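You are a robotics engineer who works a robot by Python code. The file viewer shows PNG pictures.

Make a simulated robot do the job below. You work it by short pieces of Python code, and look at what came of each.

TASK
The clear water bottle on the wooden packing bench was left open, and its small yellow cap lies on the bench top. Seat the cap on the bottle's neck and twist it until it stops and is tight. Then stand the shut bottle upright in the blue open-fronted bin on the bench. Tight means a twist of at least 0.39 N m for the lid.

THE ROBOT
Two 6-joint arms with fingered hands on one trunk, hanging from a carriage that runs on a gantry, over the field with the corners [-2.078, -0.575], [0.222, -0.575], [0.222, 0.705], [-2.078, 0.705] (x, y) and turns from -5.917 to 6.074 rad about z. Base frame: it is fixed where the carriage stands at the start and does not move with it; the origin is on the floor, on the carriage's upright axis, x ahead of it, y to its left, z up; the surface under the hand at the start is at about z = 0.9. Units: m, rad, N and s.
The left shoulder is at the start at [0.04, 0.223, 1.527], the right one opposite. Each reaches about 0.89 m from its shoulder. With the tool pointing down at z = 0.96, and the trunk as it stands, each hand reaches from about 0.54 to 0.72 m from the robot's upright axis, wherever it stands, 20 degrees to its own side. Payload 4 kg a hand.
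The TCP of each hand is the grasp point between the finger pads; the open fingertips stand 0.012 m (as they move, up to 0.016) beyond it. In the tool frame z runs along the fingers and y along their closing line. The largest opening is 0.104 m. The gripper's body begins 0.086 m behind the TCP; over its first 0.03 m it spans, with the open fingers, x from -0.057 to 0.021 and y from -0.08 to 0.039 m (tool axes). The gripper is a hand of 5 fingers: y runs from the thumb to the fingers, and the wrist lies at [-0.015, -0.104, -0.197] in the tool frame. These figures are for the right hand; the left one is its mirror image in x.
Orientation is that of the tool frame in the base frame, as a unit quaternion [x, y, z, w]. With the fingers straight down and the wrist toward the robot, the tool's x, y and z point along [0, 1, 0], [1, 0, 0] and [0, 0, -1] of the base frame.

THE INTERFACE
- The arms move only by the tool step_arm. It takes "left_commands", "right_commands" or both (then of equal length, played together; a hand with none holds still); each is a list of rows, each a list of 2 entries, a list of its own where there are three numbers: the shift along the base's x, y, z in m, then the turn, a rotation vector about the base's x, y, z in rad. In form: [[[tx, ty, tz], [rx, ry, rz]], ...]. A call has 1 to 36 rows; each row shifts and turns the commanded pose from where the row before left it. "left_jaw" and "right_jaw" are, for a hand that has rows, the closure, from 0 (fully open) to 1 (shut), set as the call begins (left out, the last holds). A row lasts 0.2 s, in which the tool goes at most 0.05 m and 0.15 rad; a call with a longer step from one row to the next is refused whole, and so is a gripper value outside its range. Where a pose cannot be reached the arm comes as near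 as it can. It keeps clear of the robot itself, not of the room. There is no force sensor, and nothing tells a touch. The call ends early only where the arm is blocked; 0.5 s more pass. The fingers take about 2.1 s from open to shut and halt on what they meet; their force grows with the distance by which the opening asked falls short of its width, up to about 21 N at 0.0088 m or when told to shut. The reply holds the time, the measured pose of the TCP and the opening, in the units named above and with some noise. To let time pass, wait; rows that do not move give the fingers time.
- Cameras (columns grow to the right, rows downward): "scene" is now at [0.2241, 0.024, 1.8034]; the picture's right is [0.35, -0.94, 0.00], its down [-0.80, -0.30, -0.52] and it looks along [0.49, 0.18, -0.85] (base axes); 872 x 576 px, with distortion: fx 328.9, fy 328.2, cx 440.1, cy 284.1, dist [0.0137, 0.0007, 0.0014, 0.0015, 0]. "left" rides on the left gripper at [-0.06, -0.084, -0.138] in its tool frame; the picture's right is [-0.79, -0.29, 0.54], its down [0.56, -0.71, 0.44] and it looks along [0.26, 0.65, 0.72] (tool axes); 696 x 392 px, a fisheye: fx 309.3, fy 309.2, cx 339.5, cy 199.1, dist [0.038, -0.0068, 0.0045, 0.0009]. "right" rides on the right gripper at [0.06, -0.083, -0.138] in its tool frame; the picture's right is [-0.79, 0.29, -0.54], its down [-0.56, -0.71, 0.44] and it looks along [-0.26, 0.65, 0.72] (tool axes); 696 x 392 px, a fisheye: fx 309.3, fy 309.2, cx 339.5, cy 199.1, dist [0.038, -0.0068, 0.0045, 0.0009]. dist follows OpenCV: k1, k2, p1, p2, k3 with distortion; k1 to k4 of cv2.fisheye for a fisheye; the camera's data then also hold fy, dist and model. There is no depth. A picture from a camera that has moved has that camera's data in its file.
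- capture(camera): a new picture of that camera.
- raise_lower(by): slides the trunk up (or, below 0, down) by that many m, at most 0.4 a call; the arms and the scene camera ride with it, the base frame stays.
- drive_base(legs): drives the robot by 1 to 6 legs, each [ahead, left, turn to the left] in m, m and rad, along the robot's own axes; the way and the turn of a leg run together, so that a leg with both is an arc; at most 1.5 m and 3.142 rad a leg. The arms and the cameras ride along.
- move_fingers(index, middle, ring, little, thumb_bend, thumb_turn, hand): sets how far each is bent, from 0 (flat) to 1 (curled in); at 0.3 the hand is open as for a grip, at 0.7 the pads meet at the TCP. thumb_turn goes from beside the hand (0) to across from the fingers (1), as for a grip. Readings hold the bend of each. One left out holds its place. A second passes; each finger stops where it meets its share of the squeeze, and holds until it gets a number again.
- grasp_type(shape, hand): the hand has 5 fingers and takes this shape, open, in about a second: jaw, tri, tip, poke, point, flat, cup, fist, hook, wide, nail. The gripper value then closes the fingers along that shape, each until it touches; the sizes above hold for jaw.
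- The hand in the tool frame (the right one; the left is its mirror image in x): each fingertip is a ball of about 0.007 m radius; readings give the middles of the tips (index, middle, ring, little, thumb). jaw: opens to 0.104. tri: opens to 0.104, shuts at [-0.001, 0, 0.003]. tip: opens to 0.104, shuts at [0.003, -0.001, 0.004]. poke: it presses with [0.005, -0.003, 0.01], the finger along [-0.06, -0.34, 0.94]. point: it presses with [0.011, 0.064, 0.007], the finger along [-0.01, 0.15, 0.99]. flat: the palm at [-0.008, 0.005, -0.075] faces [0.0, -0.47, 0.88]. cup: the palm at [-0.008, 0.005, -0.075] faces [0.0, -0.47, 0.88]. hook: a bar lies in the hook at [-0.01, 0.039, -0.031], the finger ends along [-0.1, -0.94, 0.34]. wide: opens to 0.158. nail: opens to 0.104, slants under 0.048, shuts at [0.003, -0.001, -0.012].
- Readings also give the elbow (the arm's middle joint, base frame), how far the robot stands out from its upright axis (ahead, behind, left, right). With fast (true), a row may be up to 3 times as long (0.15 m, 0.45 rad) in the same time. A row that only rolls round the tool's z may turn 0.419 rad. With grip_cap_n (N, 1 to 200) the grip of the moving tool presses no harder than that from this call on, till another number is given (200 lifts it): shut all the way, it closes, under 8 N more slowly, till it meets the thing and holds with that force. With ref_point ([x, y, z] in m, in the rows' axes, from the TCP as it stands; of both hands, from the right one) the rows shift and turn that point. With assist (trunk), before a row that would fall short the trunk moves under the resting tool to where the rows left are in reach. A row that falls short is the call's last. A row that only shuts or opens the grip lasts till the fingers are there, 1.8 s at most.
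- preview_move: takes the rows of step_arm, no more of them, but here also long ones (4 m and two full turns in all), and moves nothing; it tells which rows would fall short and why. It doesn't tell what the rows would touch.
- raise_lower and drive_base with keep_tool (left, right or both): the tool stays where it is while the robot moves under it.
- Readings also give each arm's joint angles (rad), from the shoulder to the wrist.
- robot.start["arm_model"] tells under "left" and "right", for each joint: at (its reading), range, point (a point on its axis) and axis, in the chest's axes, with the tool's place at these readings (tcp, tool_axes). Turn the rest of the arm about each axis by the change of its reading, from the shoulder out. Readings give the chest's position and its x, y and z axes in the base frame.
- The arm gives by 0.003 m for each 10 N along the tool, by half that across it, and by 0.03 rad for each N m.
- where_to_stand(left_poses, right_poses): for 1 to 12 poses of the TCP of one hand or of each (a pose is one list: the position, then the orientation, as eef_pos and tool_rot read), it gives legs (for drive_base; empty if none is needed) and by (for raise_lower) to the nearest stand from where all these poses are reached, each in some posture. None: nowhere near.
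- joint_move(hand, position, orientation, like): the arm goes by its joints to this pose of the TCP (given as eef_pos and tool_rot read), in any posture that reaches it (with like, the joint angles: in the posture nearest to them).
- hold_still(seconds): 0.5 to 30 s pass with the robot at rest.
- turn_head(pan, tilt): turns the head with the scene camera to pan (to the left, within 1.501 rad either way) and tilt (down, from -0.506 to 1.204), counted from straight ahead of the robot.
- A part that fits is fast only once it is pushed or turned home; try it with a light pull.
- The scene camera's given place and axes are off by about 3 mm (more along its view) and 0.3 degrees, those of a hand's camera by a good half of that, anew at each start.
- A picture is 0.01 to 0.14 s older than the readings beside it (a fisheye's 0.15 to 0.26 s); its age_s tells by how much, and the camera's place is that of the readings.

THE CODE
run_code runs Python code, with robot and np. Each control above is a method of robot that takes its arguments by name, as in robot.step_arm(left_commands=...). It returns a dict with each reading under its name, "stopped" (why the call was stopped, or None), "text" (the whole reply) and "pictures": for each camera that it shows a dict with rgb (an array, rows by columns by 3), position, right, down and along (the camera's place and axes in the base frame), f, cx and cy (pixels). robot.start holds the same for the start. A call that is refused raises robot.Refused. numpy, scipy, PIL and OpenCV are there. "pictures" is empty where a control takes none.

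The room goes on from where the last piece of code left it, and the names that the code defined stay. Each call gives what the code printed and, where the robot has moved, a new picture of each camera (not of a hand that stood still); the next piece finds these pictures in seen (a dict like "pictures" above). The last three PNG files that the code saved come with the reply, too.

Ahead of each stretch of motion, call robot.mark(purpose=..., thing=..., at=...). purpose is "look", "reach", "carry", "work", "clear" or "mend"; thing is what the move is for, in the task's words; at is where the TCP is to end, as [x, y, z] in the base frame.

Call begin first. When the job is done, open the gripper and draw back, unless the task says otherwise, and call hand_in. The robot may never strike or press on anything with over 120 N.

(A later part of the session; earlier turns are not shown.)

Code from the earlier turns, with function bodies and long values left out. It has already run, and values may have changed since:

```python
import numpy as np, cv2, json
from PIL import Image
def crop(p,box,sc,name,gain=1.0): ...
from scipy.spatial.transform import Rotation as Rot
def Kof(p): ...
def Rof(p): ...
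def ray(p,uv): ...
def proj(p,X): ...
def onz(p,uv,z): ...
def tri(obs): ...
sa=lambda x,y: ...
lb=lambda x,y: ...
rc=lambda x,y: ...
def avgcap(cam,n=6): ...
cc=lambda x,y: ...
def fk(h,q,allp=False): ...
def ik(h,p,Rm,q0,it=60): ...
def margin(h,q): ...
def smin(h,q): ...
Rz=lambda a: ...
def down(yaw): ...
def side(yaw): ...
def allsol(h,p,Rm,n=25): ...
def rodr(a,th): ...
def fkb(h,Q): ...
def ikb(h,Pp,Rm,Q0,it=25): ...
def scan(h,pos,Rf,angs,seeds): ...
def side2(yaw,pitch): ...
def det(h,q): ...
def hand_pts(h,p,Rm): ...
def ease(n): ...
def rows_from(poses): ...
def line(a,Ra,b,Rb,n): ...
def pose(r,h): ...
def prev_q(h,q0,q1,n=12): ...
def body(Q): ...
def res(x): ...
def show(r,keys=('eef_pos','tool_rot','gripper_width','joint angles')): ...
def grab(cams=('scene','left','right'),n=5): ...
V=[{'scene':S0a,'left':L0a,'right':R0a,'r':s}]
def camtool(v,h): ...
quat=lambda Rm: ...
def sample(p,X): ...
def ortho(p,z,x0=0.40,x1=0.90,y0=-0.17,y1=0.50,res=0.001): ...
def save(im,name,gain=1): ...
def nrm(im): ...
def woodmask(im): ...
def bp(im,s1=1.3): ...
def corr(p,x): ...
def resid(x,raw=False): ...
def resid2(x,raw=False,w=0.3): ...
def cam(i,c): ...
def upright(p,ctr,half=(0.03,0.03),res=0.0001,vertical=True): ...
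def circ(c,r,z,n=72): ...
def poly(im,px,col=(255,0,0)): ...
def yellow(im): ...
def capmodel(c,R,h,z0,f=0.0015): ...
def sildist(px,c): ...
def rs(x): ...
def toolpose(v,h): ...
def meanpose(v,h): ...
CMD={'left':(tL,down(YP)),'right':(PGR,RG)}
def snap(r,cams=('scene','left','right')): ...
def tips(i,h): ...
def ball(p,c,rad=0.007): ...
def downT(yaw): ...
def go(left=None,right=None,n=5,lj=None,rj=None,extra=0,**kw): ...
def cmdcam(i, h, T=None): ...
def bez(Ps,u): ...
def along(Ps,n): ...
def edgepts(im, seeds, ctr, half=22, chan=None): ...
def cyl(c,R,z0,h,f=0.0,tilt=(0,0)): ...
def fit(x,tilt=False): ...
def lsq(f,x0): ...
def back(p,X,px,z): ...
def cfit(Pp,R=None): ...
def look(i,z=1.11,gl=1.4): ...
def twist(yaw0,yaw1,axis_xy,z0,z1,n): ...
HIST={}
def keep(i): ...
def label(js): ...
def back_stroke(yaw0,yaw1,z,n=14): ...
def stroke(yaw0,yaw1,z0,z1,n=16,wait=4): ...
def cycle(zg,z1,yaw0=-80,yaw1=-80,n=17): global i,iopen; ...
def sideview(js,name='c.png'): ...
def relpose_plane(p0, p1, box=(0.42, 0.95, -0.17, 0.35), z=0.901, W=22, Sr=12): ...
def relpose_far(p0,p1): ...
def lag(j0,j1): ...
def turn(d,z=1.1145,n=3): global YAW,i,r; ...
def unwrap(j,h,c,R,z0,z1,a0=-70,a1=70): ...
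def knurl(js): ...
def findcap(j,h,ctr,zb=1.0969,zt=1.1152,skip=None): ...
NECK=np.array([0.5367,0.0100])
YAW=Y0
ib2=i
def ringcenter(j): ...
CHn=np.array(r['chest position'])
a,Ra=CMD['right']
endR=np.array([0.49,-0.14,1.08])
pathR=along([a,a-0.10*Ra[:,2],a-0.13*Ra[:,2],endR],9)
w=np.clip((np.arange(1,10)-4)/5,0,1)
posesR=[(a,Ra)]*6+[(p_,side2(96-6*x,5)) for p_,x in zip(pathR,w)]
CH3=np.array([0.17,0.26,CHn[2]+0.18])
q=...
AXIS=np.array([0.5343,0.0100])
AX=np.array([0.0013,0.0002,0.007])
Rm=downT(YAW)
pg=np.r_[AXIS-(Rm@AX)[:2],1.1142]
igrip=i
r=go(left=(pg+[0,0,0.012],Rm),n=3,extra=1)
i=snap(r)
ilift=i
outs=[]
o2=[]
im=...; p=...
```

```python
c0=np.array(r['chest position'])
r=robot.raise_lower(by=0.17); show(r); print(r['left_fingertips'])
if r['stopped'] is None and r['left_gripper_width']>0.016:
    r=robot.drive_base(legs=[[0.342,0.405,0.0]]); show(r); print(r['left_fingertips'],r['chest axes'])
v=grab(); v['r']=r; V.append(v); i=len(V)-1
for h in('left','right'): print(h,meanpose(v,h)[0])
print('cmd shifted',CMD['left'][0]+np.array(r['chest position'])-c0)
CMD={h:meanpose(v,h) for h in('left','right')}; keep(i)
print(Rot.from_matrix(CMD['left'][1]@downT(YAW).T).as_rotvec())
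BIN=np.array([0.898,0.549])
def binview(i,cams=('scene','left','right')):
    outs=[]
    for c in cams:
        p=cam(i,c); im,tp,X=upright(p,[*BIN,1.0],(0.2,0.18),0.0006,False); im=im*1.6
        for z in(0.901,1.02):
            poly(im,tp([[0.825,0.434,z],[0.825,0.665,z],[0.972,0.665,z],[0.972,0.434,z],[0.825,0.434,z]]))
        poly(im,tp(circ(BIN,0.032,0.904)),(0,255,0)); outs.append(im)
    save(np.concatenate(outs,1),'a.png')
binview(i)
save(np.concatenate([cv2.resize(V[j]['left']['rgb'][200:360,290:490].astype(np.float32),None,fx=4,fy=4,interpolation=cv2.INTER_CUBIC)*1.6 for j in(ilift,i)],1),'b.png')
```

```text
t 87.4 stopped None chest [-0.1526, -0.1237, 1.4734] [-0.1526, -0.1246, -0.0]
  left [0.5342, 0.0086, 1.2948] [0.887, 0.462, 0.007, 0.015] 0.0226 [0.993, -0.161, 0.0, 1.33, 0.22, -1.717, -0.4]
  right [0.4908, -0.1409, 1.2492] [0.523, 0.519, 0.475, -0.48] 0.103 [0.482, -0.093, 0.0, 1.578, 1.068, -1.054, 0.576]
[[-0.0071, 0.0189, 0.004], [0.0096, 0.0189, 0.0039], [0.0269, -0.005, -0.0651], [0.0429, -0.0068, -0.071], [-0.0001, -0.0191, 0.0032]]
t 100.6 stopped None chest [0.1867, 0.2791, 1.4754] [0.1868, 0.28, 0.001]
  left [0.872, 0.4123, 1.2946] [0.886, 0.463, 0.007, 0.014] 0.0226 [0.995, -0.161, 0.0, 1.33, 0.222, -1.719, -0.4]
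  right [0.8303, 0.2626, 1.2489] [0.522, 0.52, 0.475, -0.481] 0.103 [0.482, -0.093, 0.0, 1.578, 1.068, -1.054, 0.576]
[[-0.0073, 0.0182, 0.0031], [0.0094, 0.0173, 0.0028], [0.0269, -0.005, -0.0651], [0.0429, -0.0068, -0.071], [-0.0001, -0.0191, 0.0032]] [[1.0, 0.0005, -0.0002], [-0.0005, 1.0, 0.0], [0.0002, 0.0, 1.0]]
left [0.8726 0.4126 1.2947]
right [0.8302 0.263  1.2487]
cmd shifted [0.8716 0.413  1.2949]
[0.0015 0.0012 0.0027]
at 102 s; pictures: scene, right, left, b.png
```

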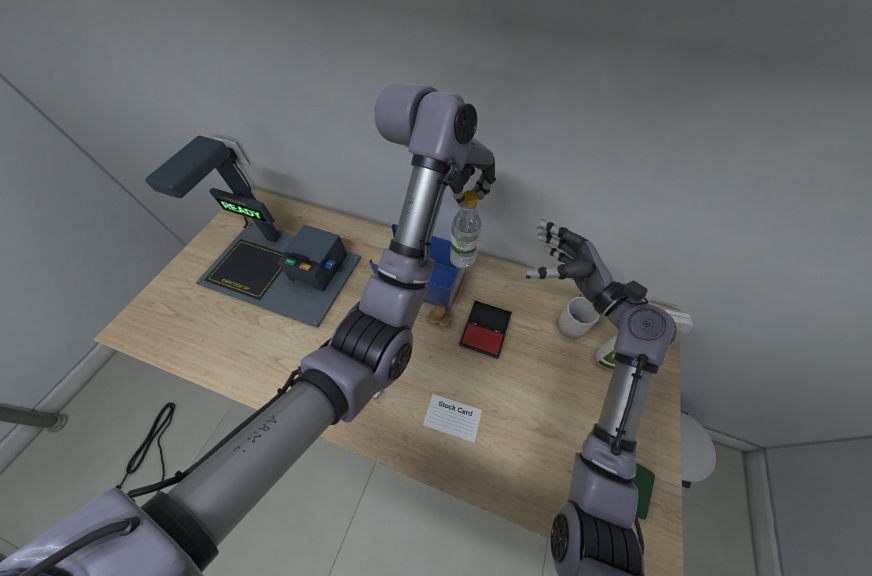

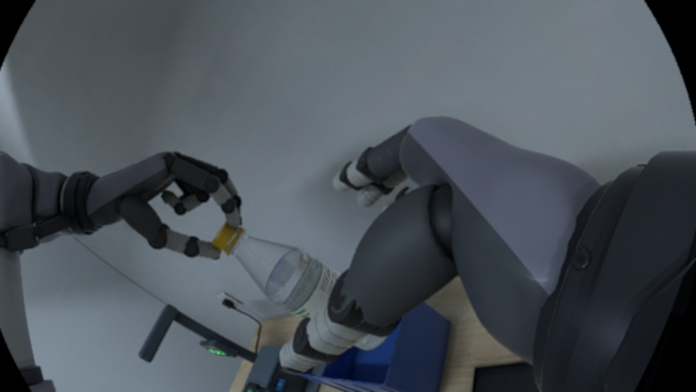

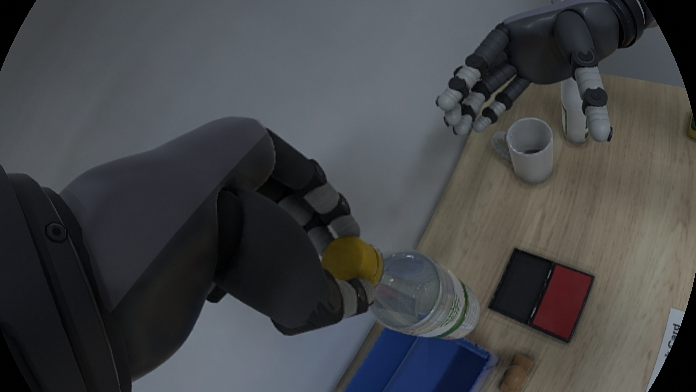

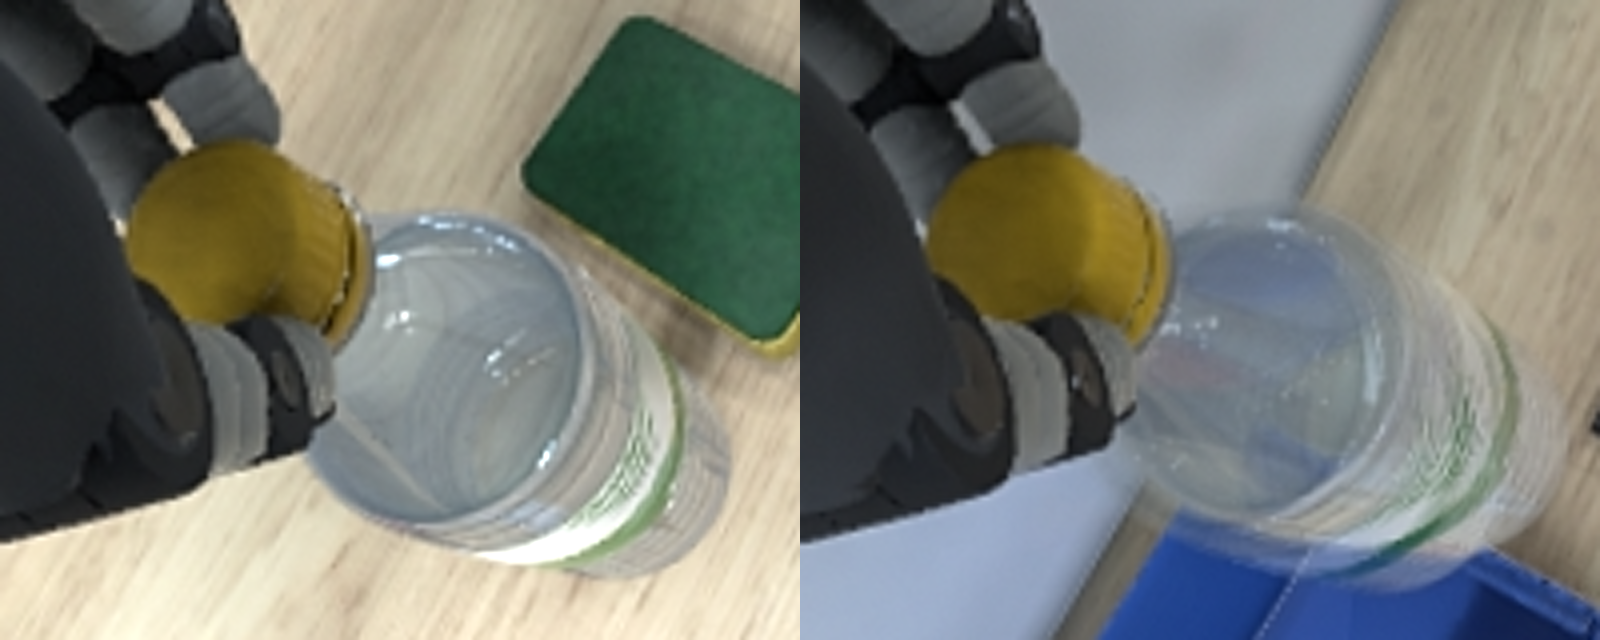

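```python
fr=[]
for k in range(4):
    q=robot.capture(camera='left')['pictures']['left']; fr.append(cv2.resize(q['rgb'][220:360,320:500].astype(np.float32),None,fx=2.5,fy=2.5,interpolation=cv2.INTER_CUBIC)*1.7)
save(np.concatenate(fr,1),'s1.png')
v=grab(n=1); v['r']=r; V.append(v); i=len(V)-1; keep(i)
binview(i); import shutil; shutil.copy('a.png','s2.png')
p=cmdcam(i,'right'); im,tp,X=upright(p,[*CMD['left'][0][:2],1.19],(0.07,0.14),0.0003); 
p2=cam(i,'scene'); im2,tp2,X=upright(p2,[*CMD['left'][0][:2],1.19],(0.07,0.14),0.0003)
save(np.concatenate([im,im2],1),'s3.png',1.6)
```

```text
at 102 s; pictures: s1.png, s3.png
```

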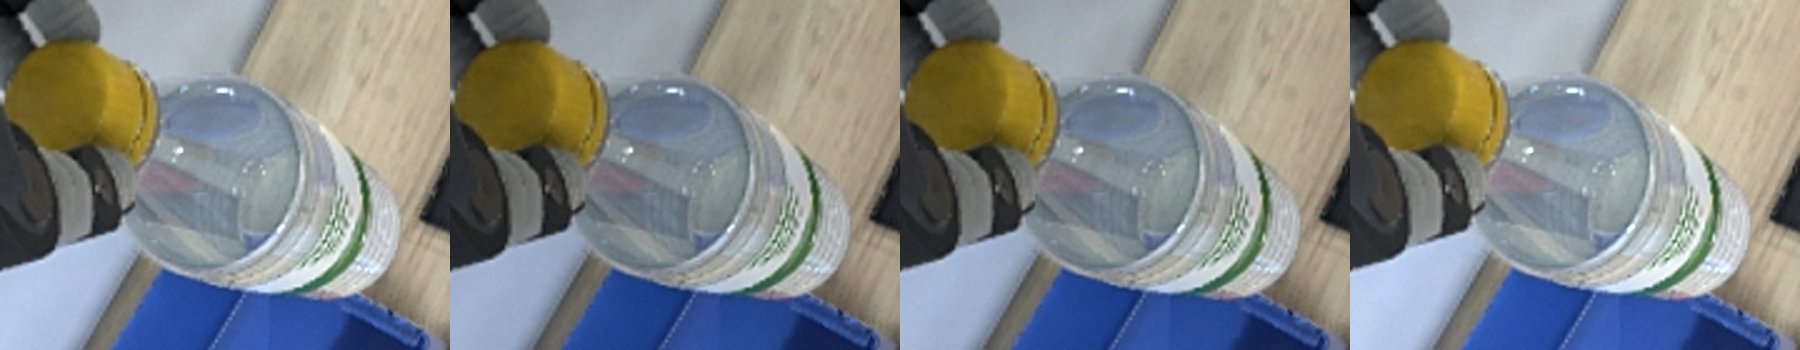

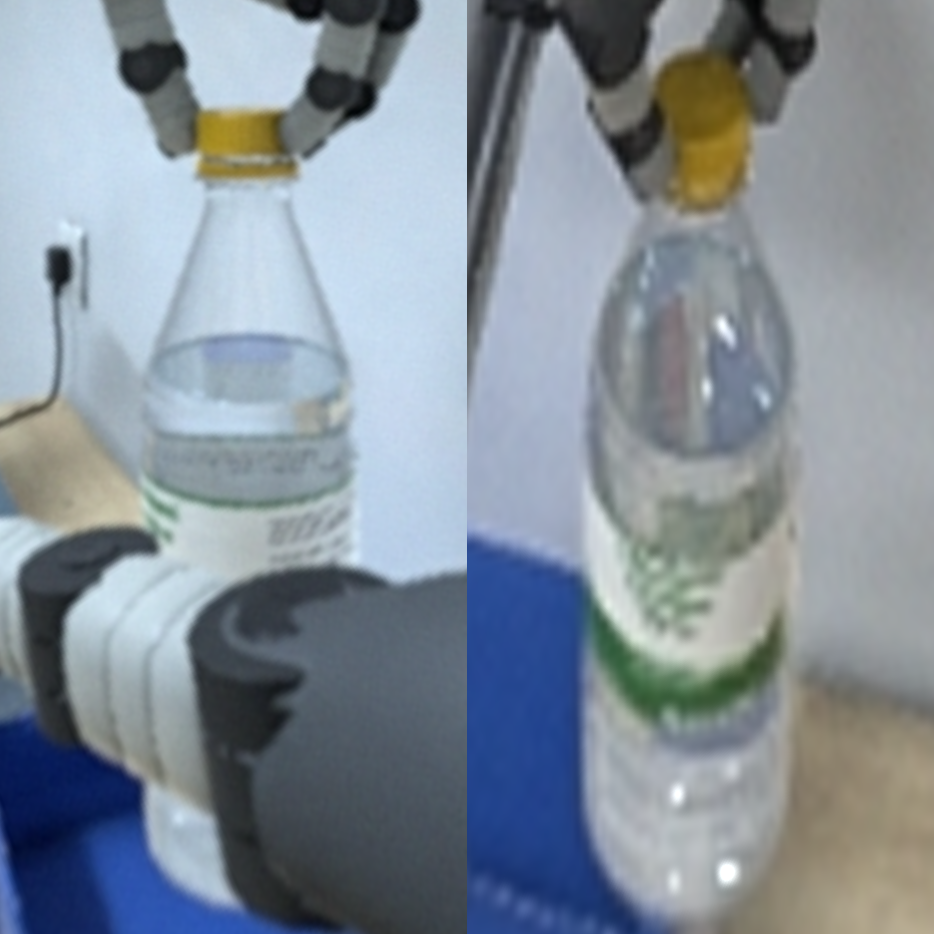

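View /workdir/runs/start0/s2.png

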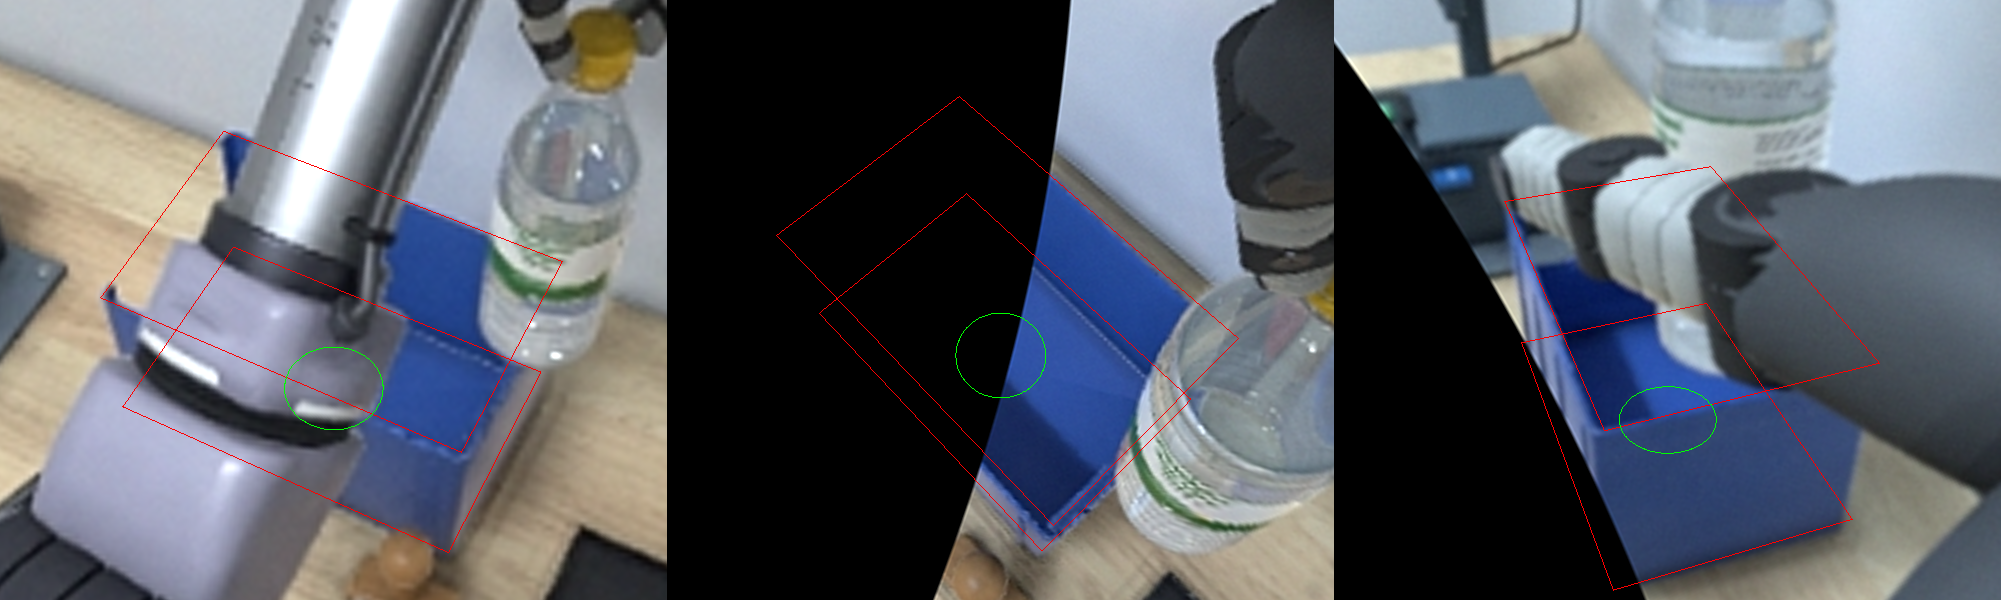

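```python
a,Ra=CMD['left']; tgt=np.array([0.896,0.545,1.1150])
path=along([a,[0.893,0.52,1.302],[0.897,0.55,1.30],[0.896,0.545,1.22],tgt+[0,0,0.006]],18)+[tgt+[0,0,0.004],tgt+[0,0,0.002],tgt]
for p_ in path: print(p_,'bottom %.3f'%(p_[2]-0.213))
poses=[(p_,Ra) for p_ in path]
t=robot.preview_move(left_commands=rows_from([CMD['left']]+poses))['text']; print(t)
if t.startswith('every'):
    robot.mark(purpose='carry',thing='shut water bottle into the blue bin',at=[float(x) for x in tgt])
    r=go(left=poses,extra=1); print(r['left_fingertips']); i=snap(r); keep(i)
    binview(i); save(np.array(Image.open('a.png')),'t1.png')
    save(np.concatenate([cv2.resize(V[j]['left']['rgb'][200:360,290:490].astype(np.float32),None,fx=4,fy=4,interpolation=cv2.INTER_CUBIC)*1.6 for j in(igrip,i)],1),'t2.png')
```

```text
[0.8735 0.4173 1.295 ] bottom 1.082
[0.875  0.4254 1.2956] bottom 1.083
[0.8771 0.4366 1.2962] bottom 1.083
[0.8797 0.4507 1.2968] bottom 1.084
[0.8828 0.4674 1.297 ] bottom 1.084
[0.8862 0.4862 1.2958] bottom 1.083
[0.8898 0.5062 1.2914] bottom 1.078
[0.8929 0.5245 1.2798] bottom 1.067
[0.8948 0.5361 1.2606] bottom 1.048
[0.8956 0.5416 1.2387] bottom 1.026
[0.8959 0.5439 1.2168] bottom 1.004
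[0.896  0.5449 1.1959] bottom 0.983
[0.8961 0.5451 1.1768] bottom 0.964
[0.896  0.5451 1.1598] bottom 0.947
[0.896  0.5451 1.1454] bottom 0.932
[0.896 0.545 1.134] bottom 0.921
[0.896  0.545  1.1258] bottom 0.913
[0.896 0.545 1.121] bottom 0.908
[0.896 0.545 1.119] bottom 0.906
[0.896 0.545 1.117] bottom 0.904
[0.896 0.545 1.115] bottom 0.902
every row is in reach
left fingertips at the last pose, as now bent (base frame): [[0.906, 0.528, 1.113], [0.916, 0.542, 1.113], [0.905, 0.571, 1.18], [0.913, 0.585, 1.186], [0.88, 0.555, 1.112]]
t 106.4 stopped None chest [0.1877, 0.2786, 1.4734] [0.1872, 0.2803, 0.001]
  left [0.8967, 0.5452, 1.1179] [0.886, 0.463, 0.008, 0.015] 0.0228 [0.866, 0.115, 0.0, 0.995, 0.494, -1.323, -0.665]
  right [0.8308, 0.2641, 1.25] [0.522, 0.52, 0.475, -0.481] 0.103 [0.482, -0.093, 0.0, 1.576, 1.068, -1.054, 0.576]
[[-0.0073, 0.0182, 0.0031], [0.0094, 0.0173, 0.0028], [0.0269, -0.005, -0.0651], [0.0429, -0.0068, -0.071], [-0.0001, -0.0191, 0.0032]]
  left by cam [0.8976 0.5459 1.1181] minus cmd (mm) [1.6 0.9 3.1] rot-cmd (mrad) [-1.1 -1.6  0.1] | reading [0.7 0.2 2.9] [-1.9 -2.2  0.5]
  right by cam [0.8305 0.2633 1.2488] minus cmd (mm) [0.3 0.4 0. ] rot-cmd (mrad) [-1.5 -1.1  0.9] | reading [0.6 1.1 1.3] [ 1.5  0.7 -0.9]
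at 106 s; pictures: scene, left, t2.png
```

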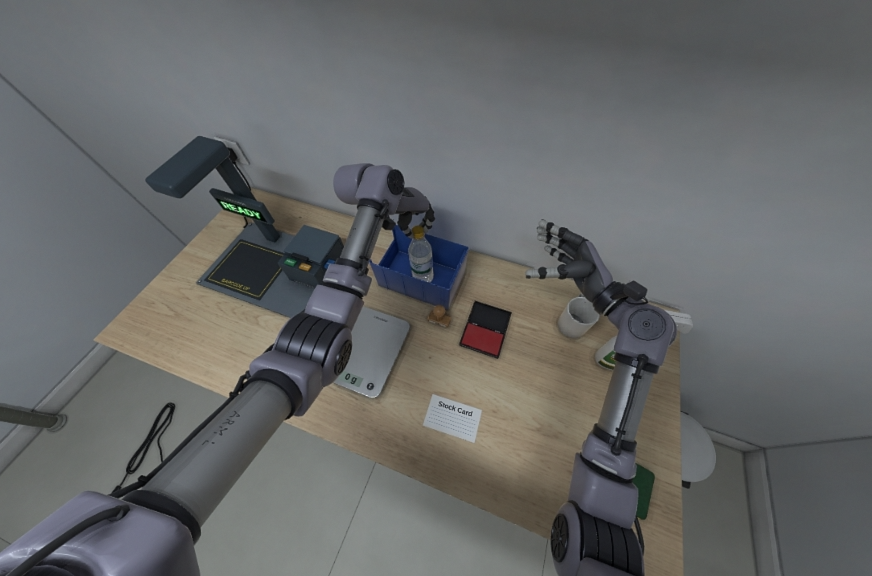

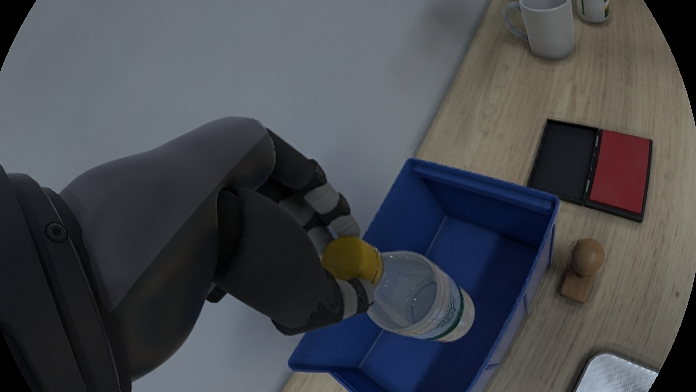

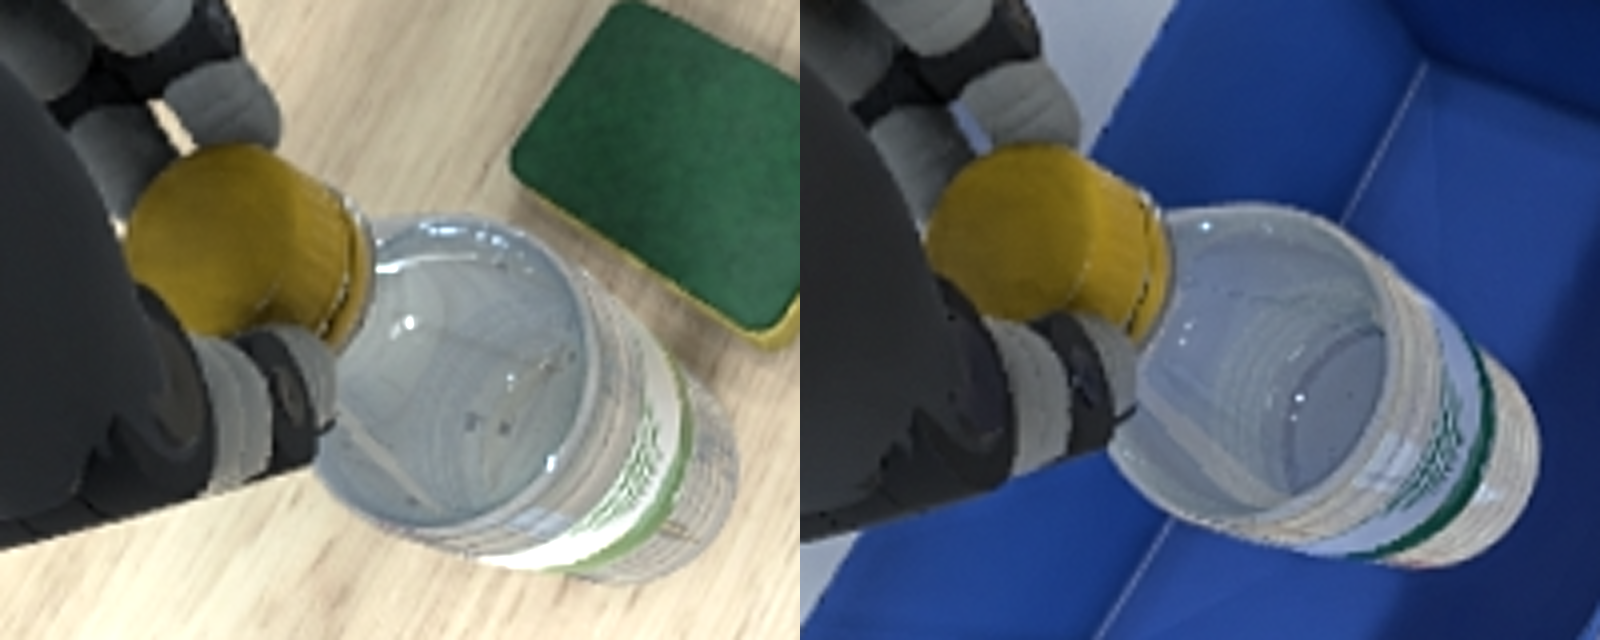

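```python
a,Ra=CMD['left']; a1=a+[0,0,0.0015]; end=np.array([0.79,0.53,1.26])
poses=[(a1,Ra)]*4+[(p_,Ra) for p_ in along([a1,a1+[0,0,0.09],a1+[-0.02,0,0.13],end],8)]
t=robot.preview_move(left_commands=rows_from([CMD['left']]+poses))['text']; print(t)
if t.startswith('every'):
    robot.mark(purpose='clear',thing='shut water bottle in the blue bin',at=[float(x) for x in end])
    r=go(left=poses,lj=0.0); i=snap(r); keep(i)
    outs=[]
    for c in('scene','left','right'):
        p=cam(i,c); im,tp,X=upright(p,[0.898,0.546,1.02],(0.11,0.15),0.0004,c!='left'); outs.append(im*1.7)
    save(np.concatenate(outs,1),'u1.png')
    def orth(j): 
        o,_=ortho(cam(j,'scene'),0.901,0.38,1.08,-0.2,0.9,0.0014); return o*(150/np.percentile(o,80))
    save(np.concatenate([orth(0),orth(i)],1),'u2.png')
```

```text
every row is in reach
left fingertips at the last pose, as now bent (base frame): [[0.8, 0.513, 1.258], [0.81, 0.527, 1.258], [0.799, 0.556, 1.325], [0.807, 0.57, 1.331], [0.774, 0.54, 1.257]]
t 109.9 stopped None chest [0.1876, 0.2787, 1.4733] [0.1871, 0.2803, 0.001]
  left [0.7898, 0.5304, 1.2584] [0.886, 0.463, 0.007, 0.014] 0.1014 [0.724, 0.147, 0.0, 1.766, 0.538, -1.873, -0.347]
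  right [0.8307, 0.2642, 1.2499] [0.522, 0.52, 0.475, -0.481] 0.103 [0.482, -0.093, 0.0, 1.578, 1.068, -1.054, 0.576]
  left by cam [0.7891 0.5296 1.26  ] minus cmd (mm) [-0.9 -0.4  0. ] rot-cmd (mrad) [ 0.9 -0.4  1.1] | reading [-0.2  0.4 -1.6] [-1.   0.5  0.5]
  right by cam [0.8304 0.2634 1.2486] minus cmd (mm) [ 0.2  0.4 -0.1] rot-cmd (mrad) [-1.5 -0.9  0.9] | reading [0.5 1.2 1.2] [ 1.5  0.7 -0.9]
at 110 s; pictures: scene, left, u1.png, u2.png
```

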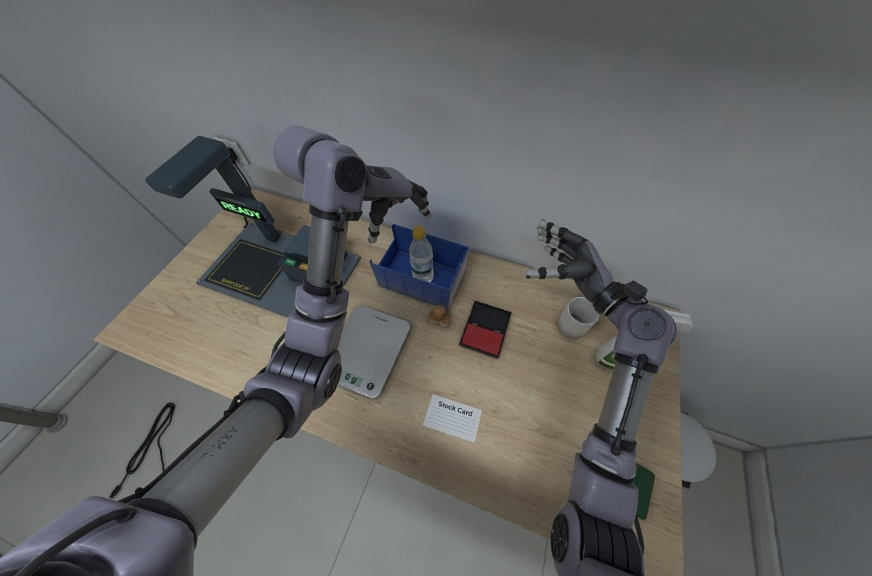

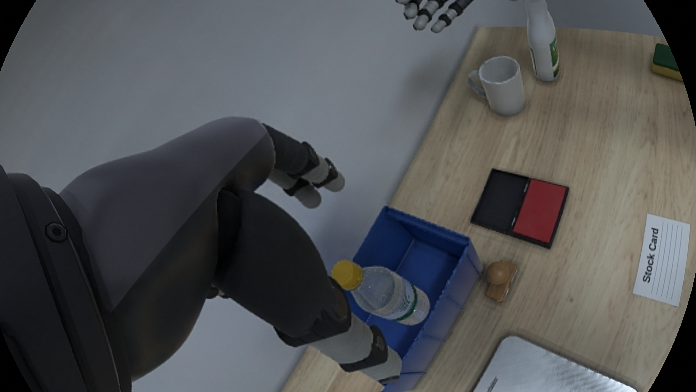

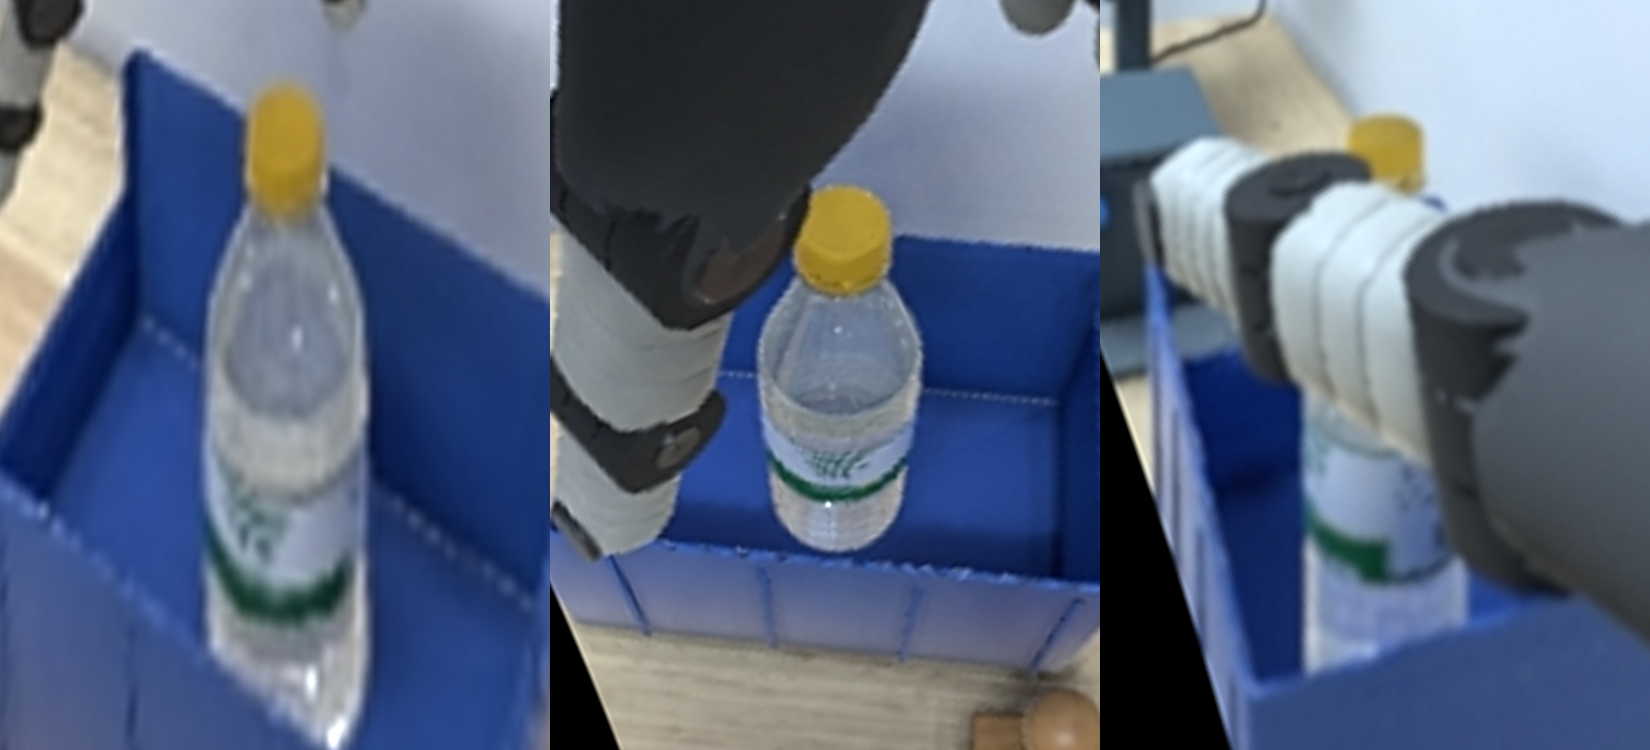

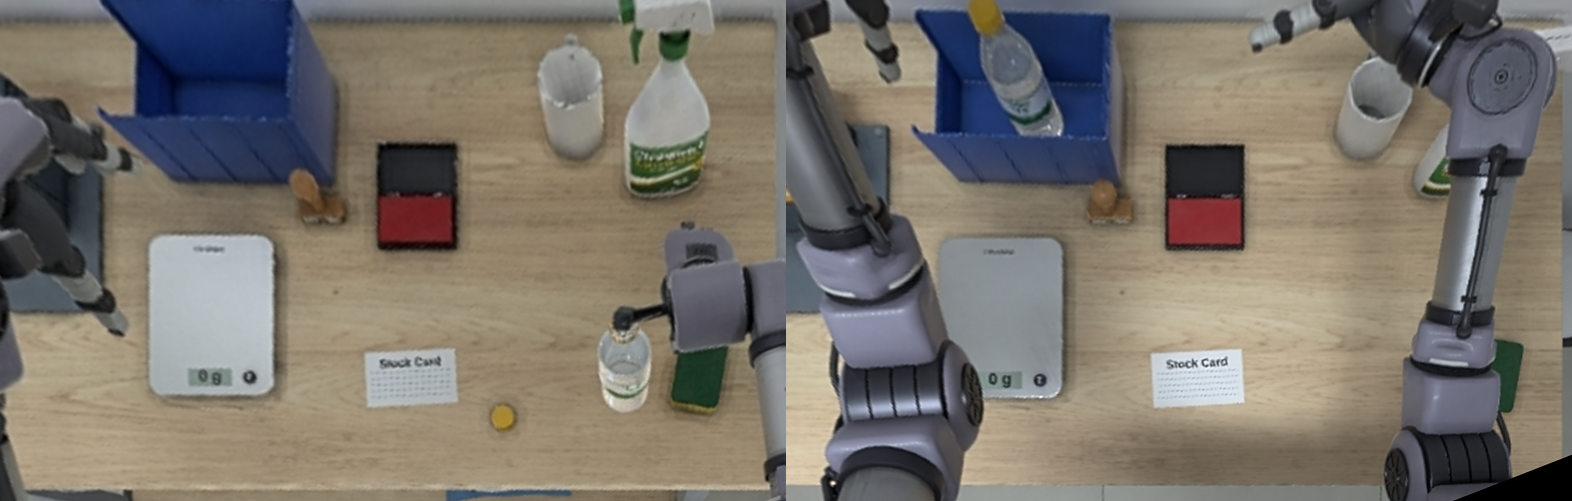

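Request:
hand_in()

```text
Handed in.
```

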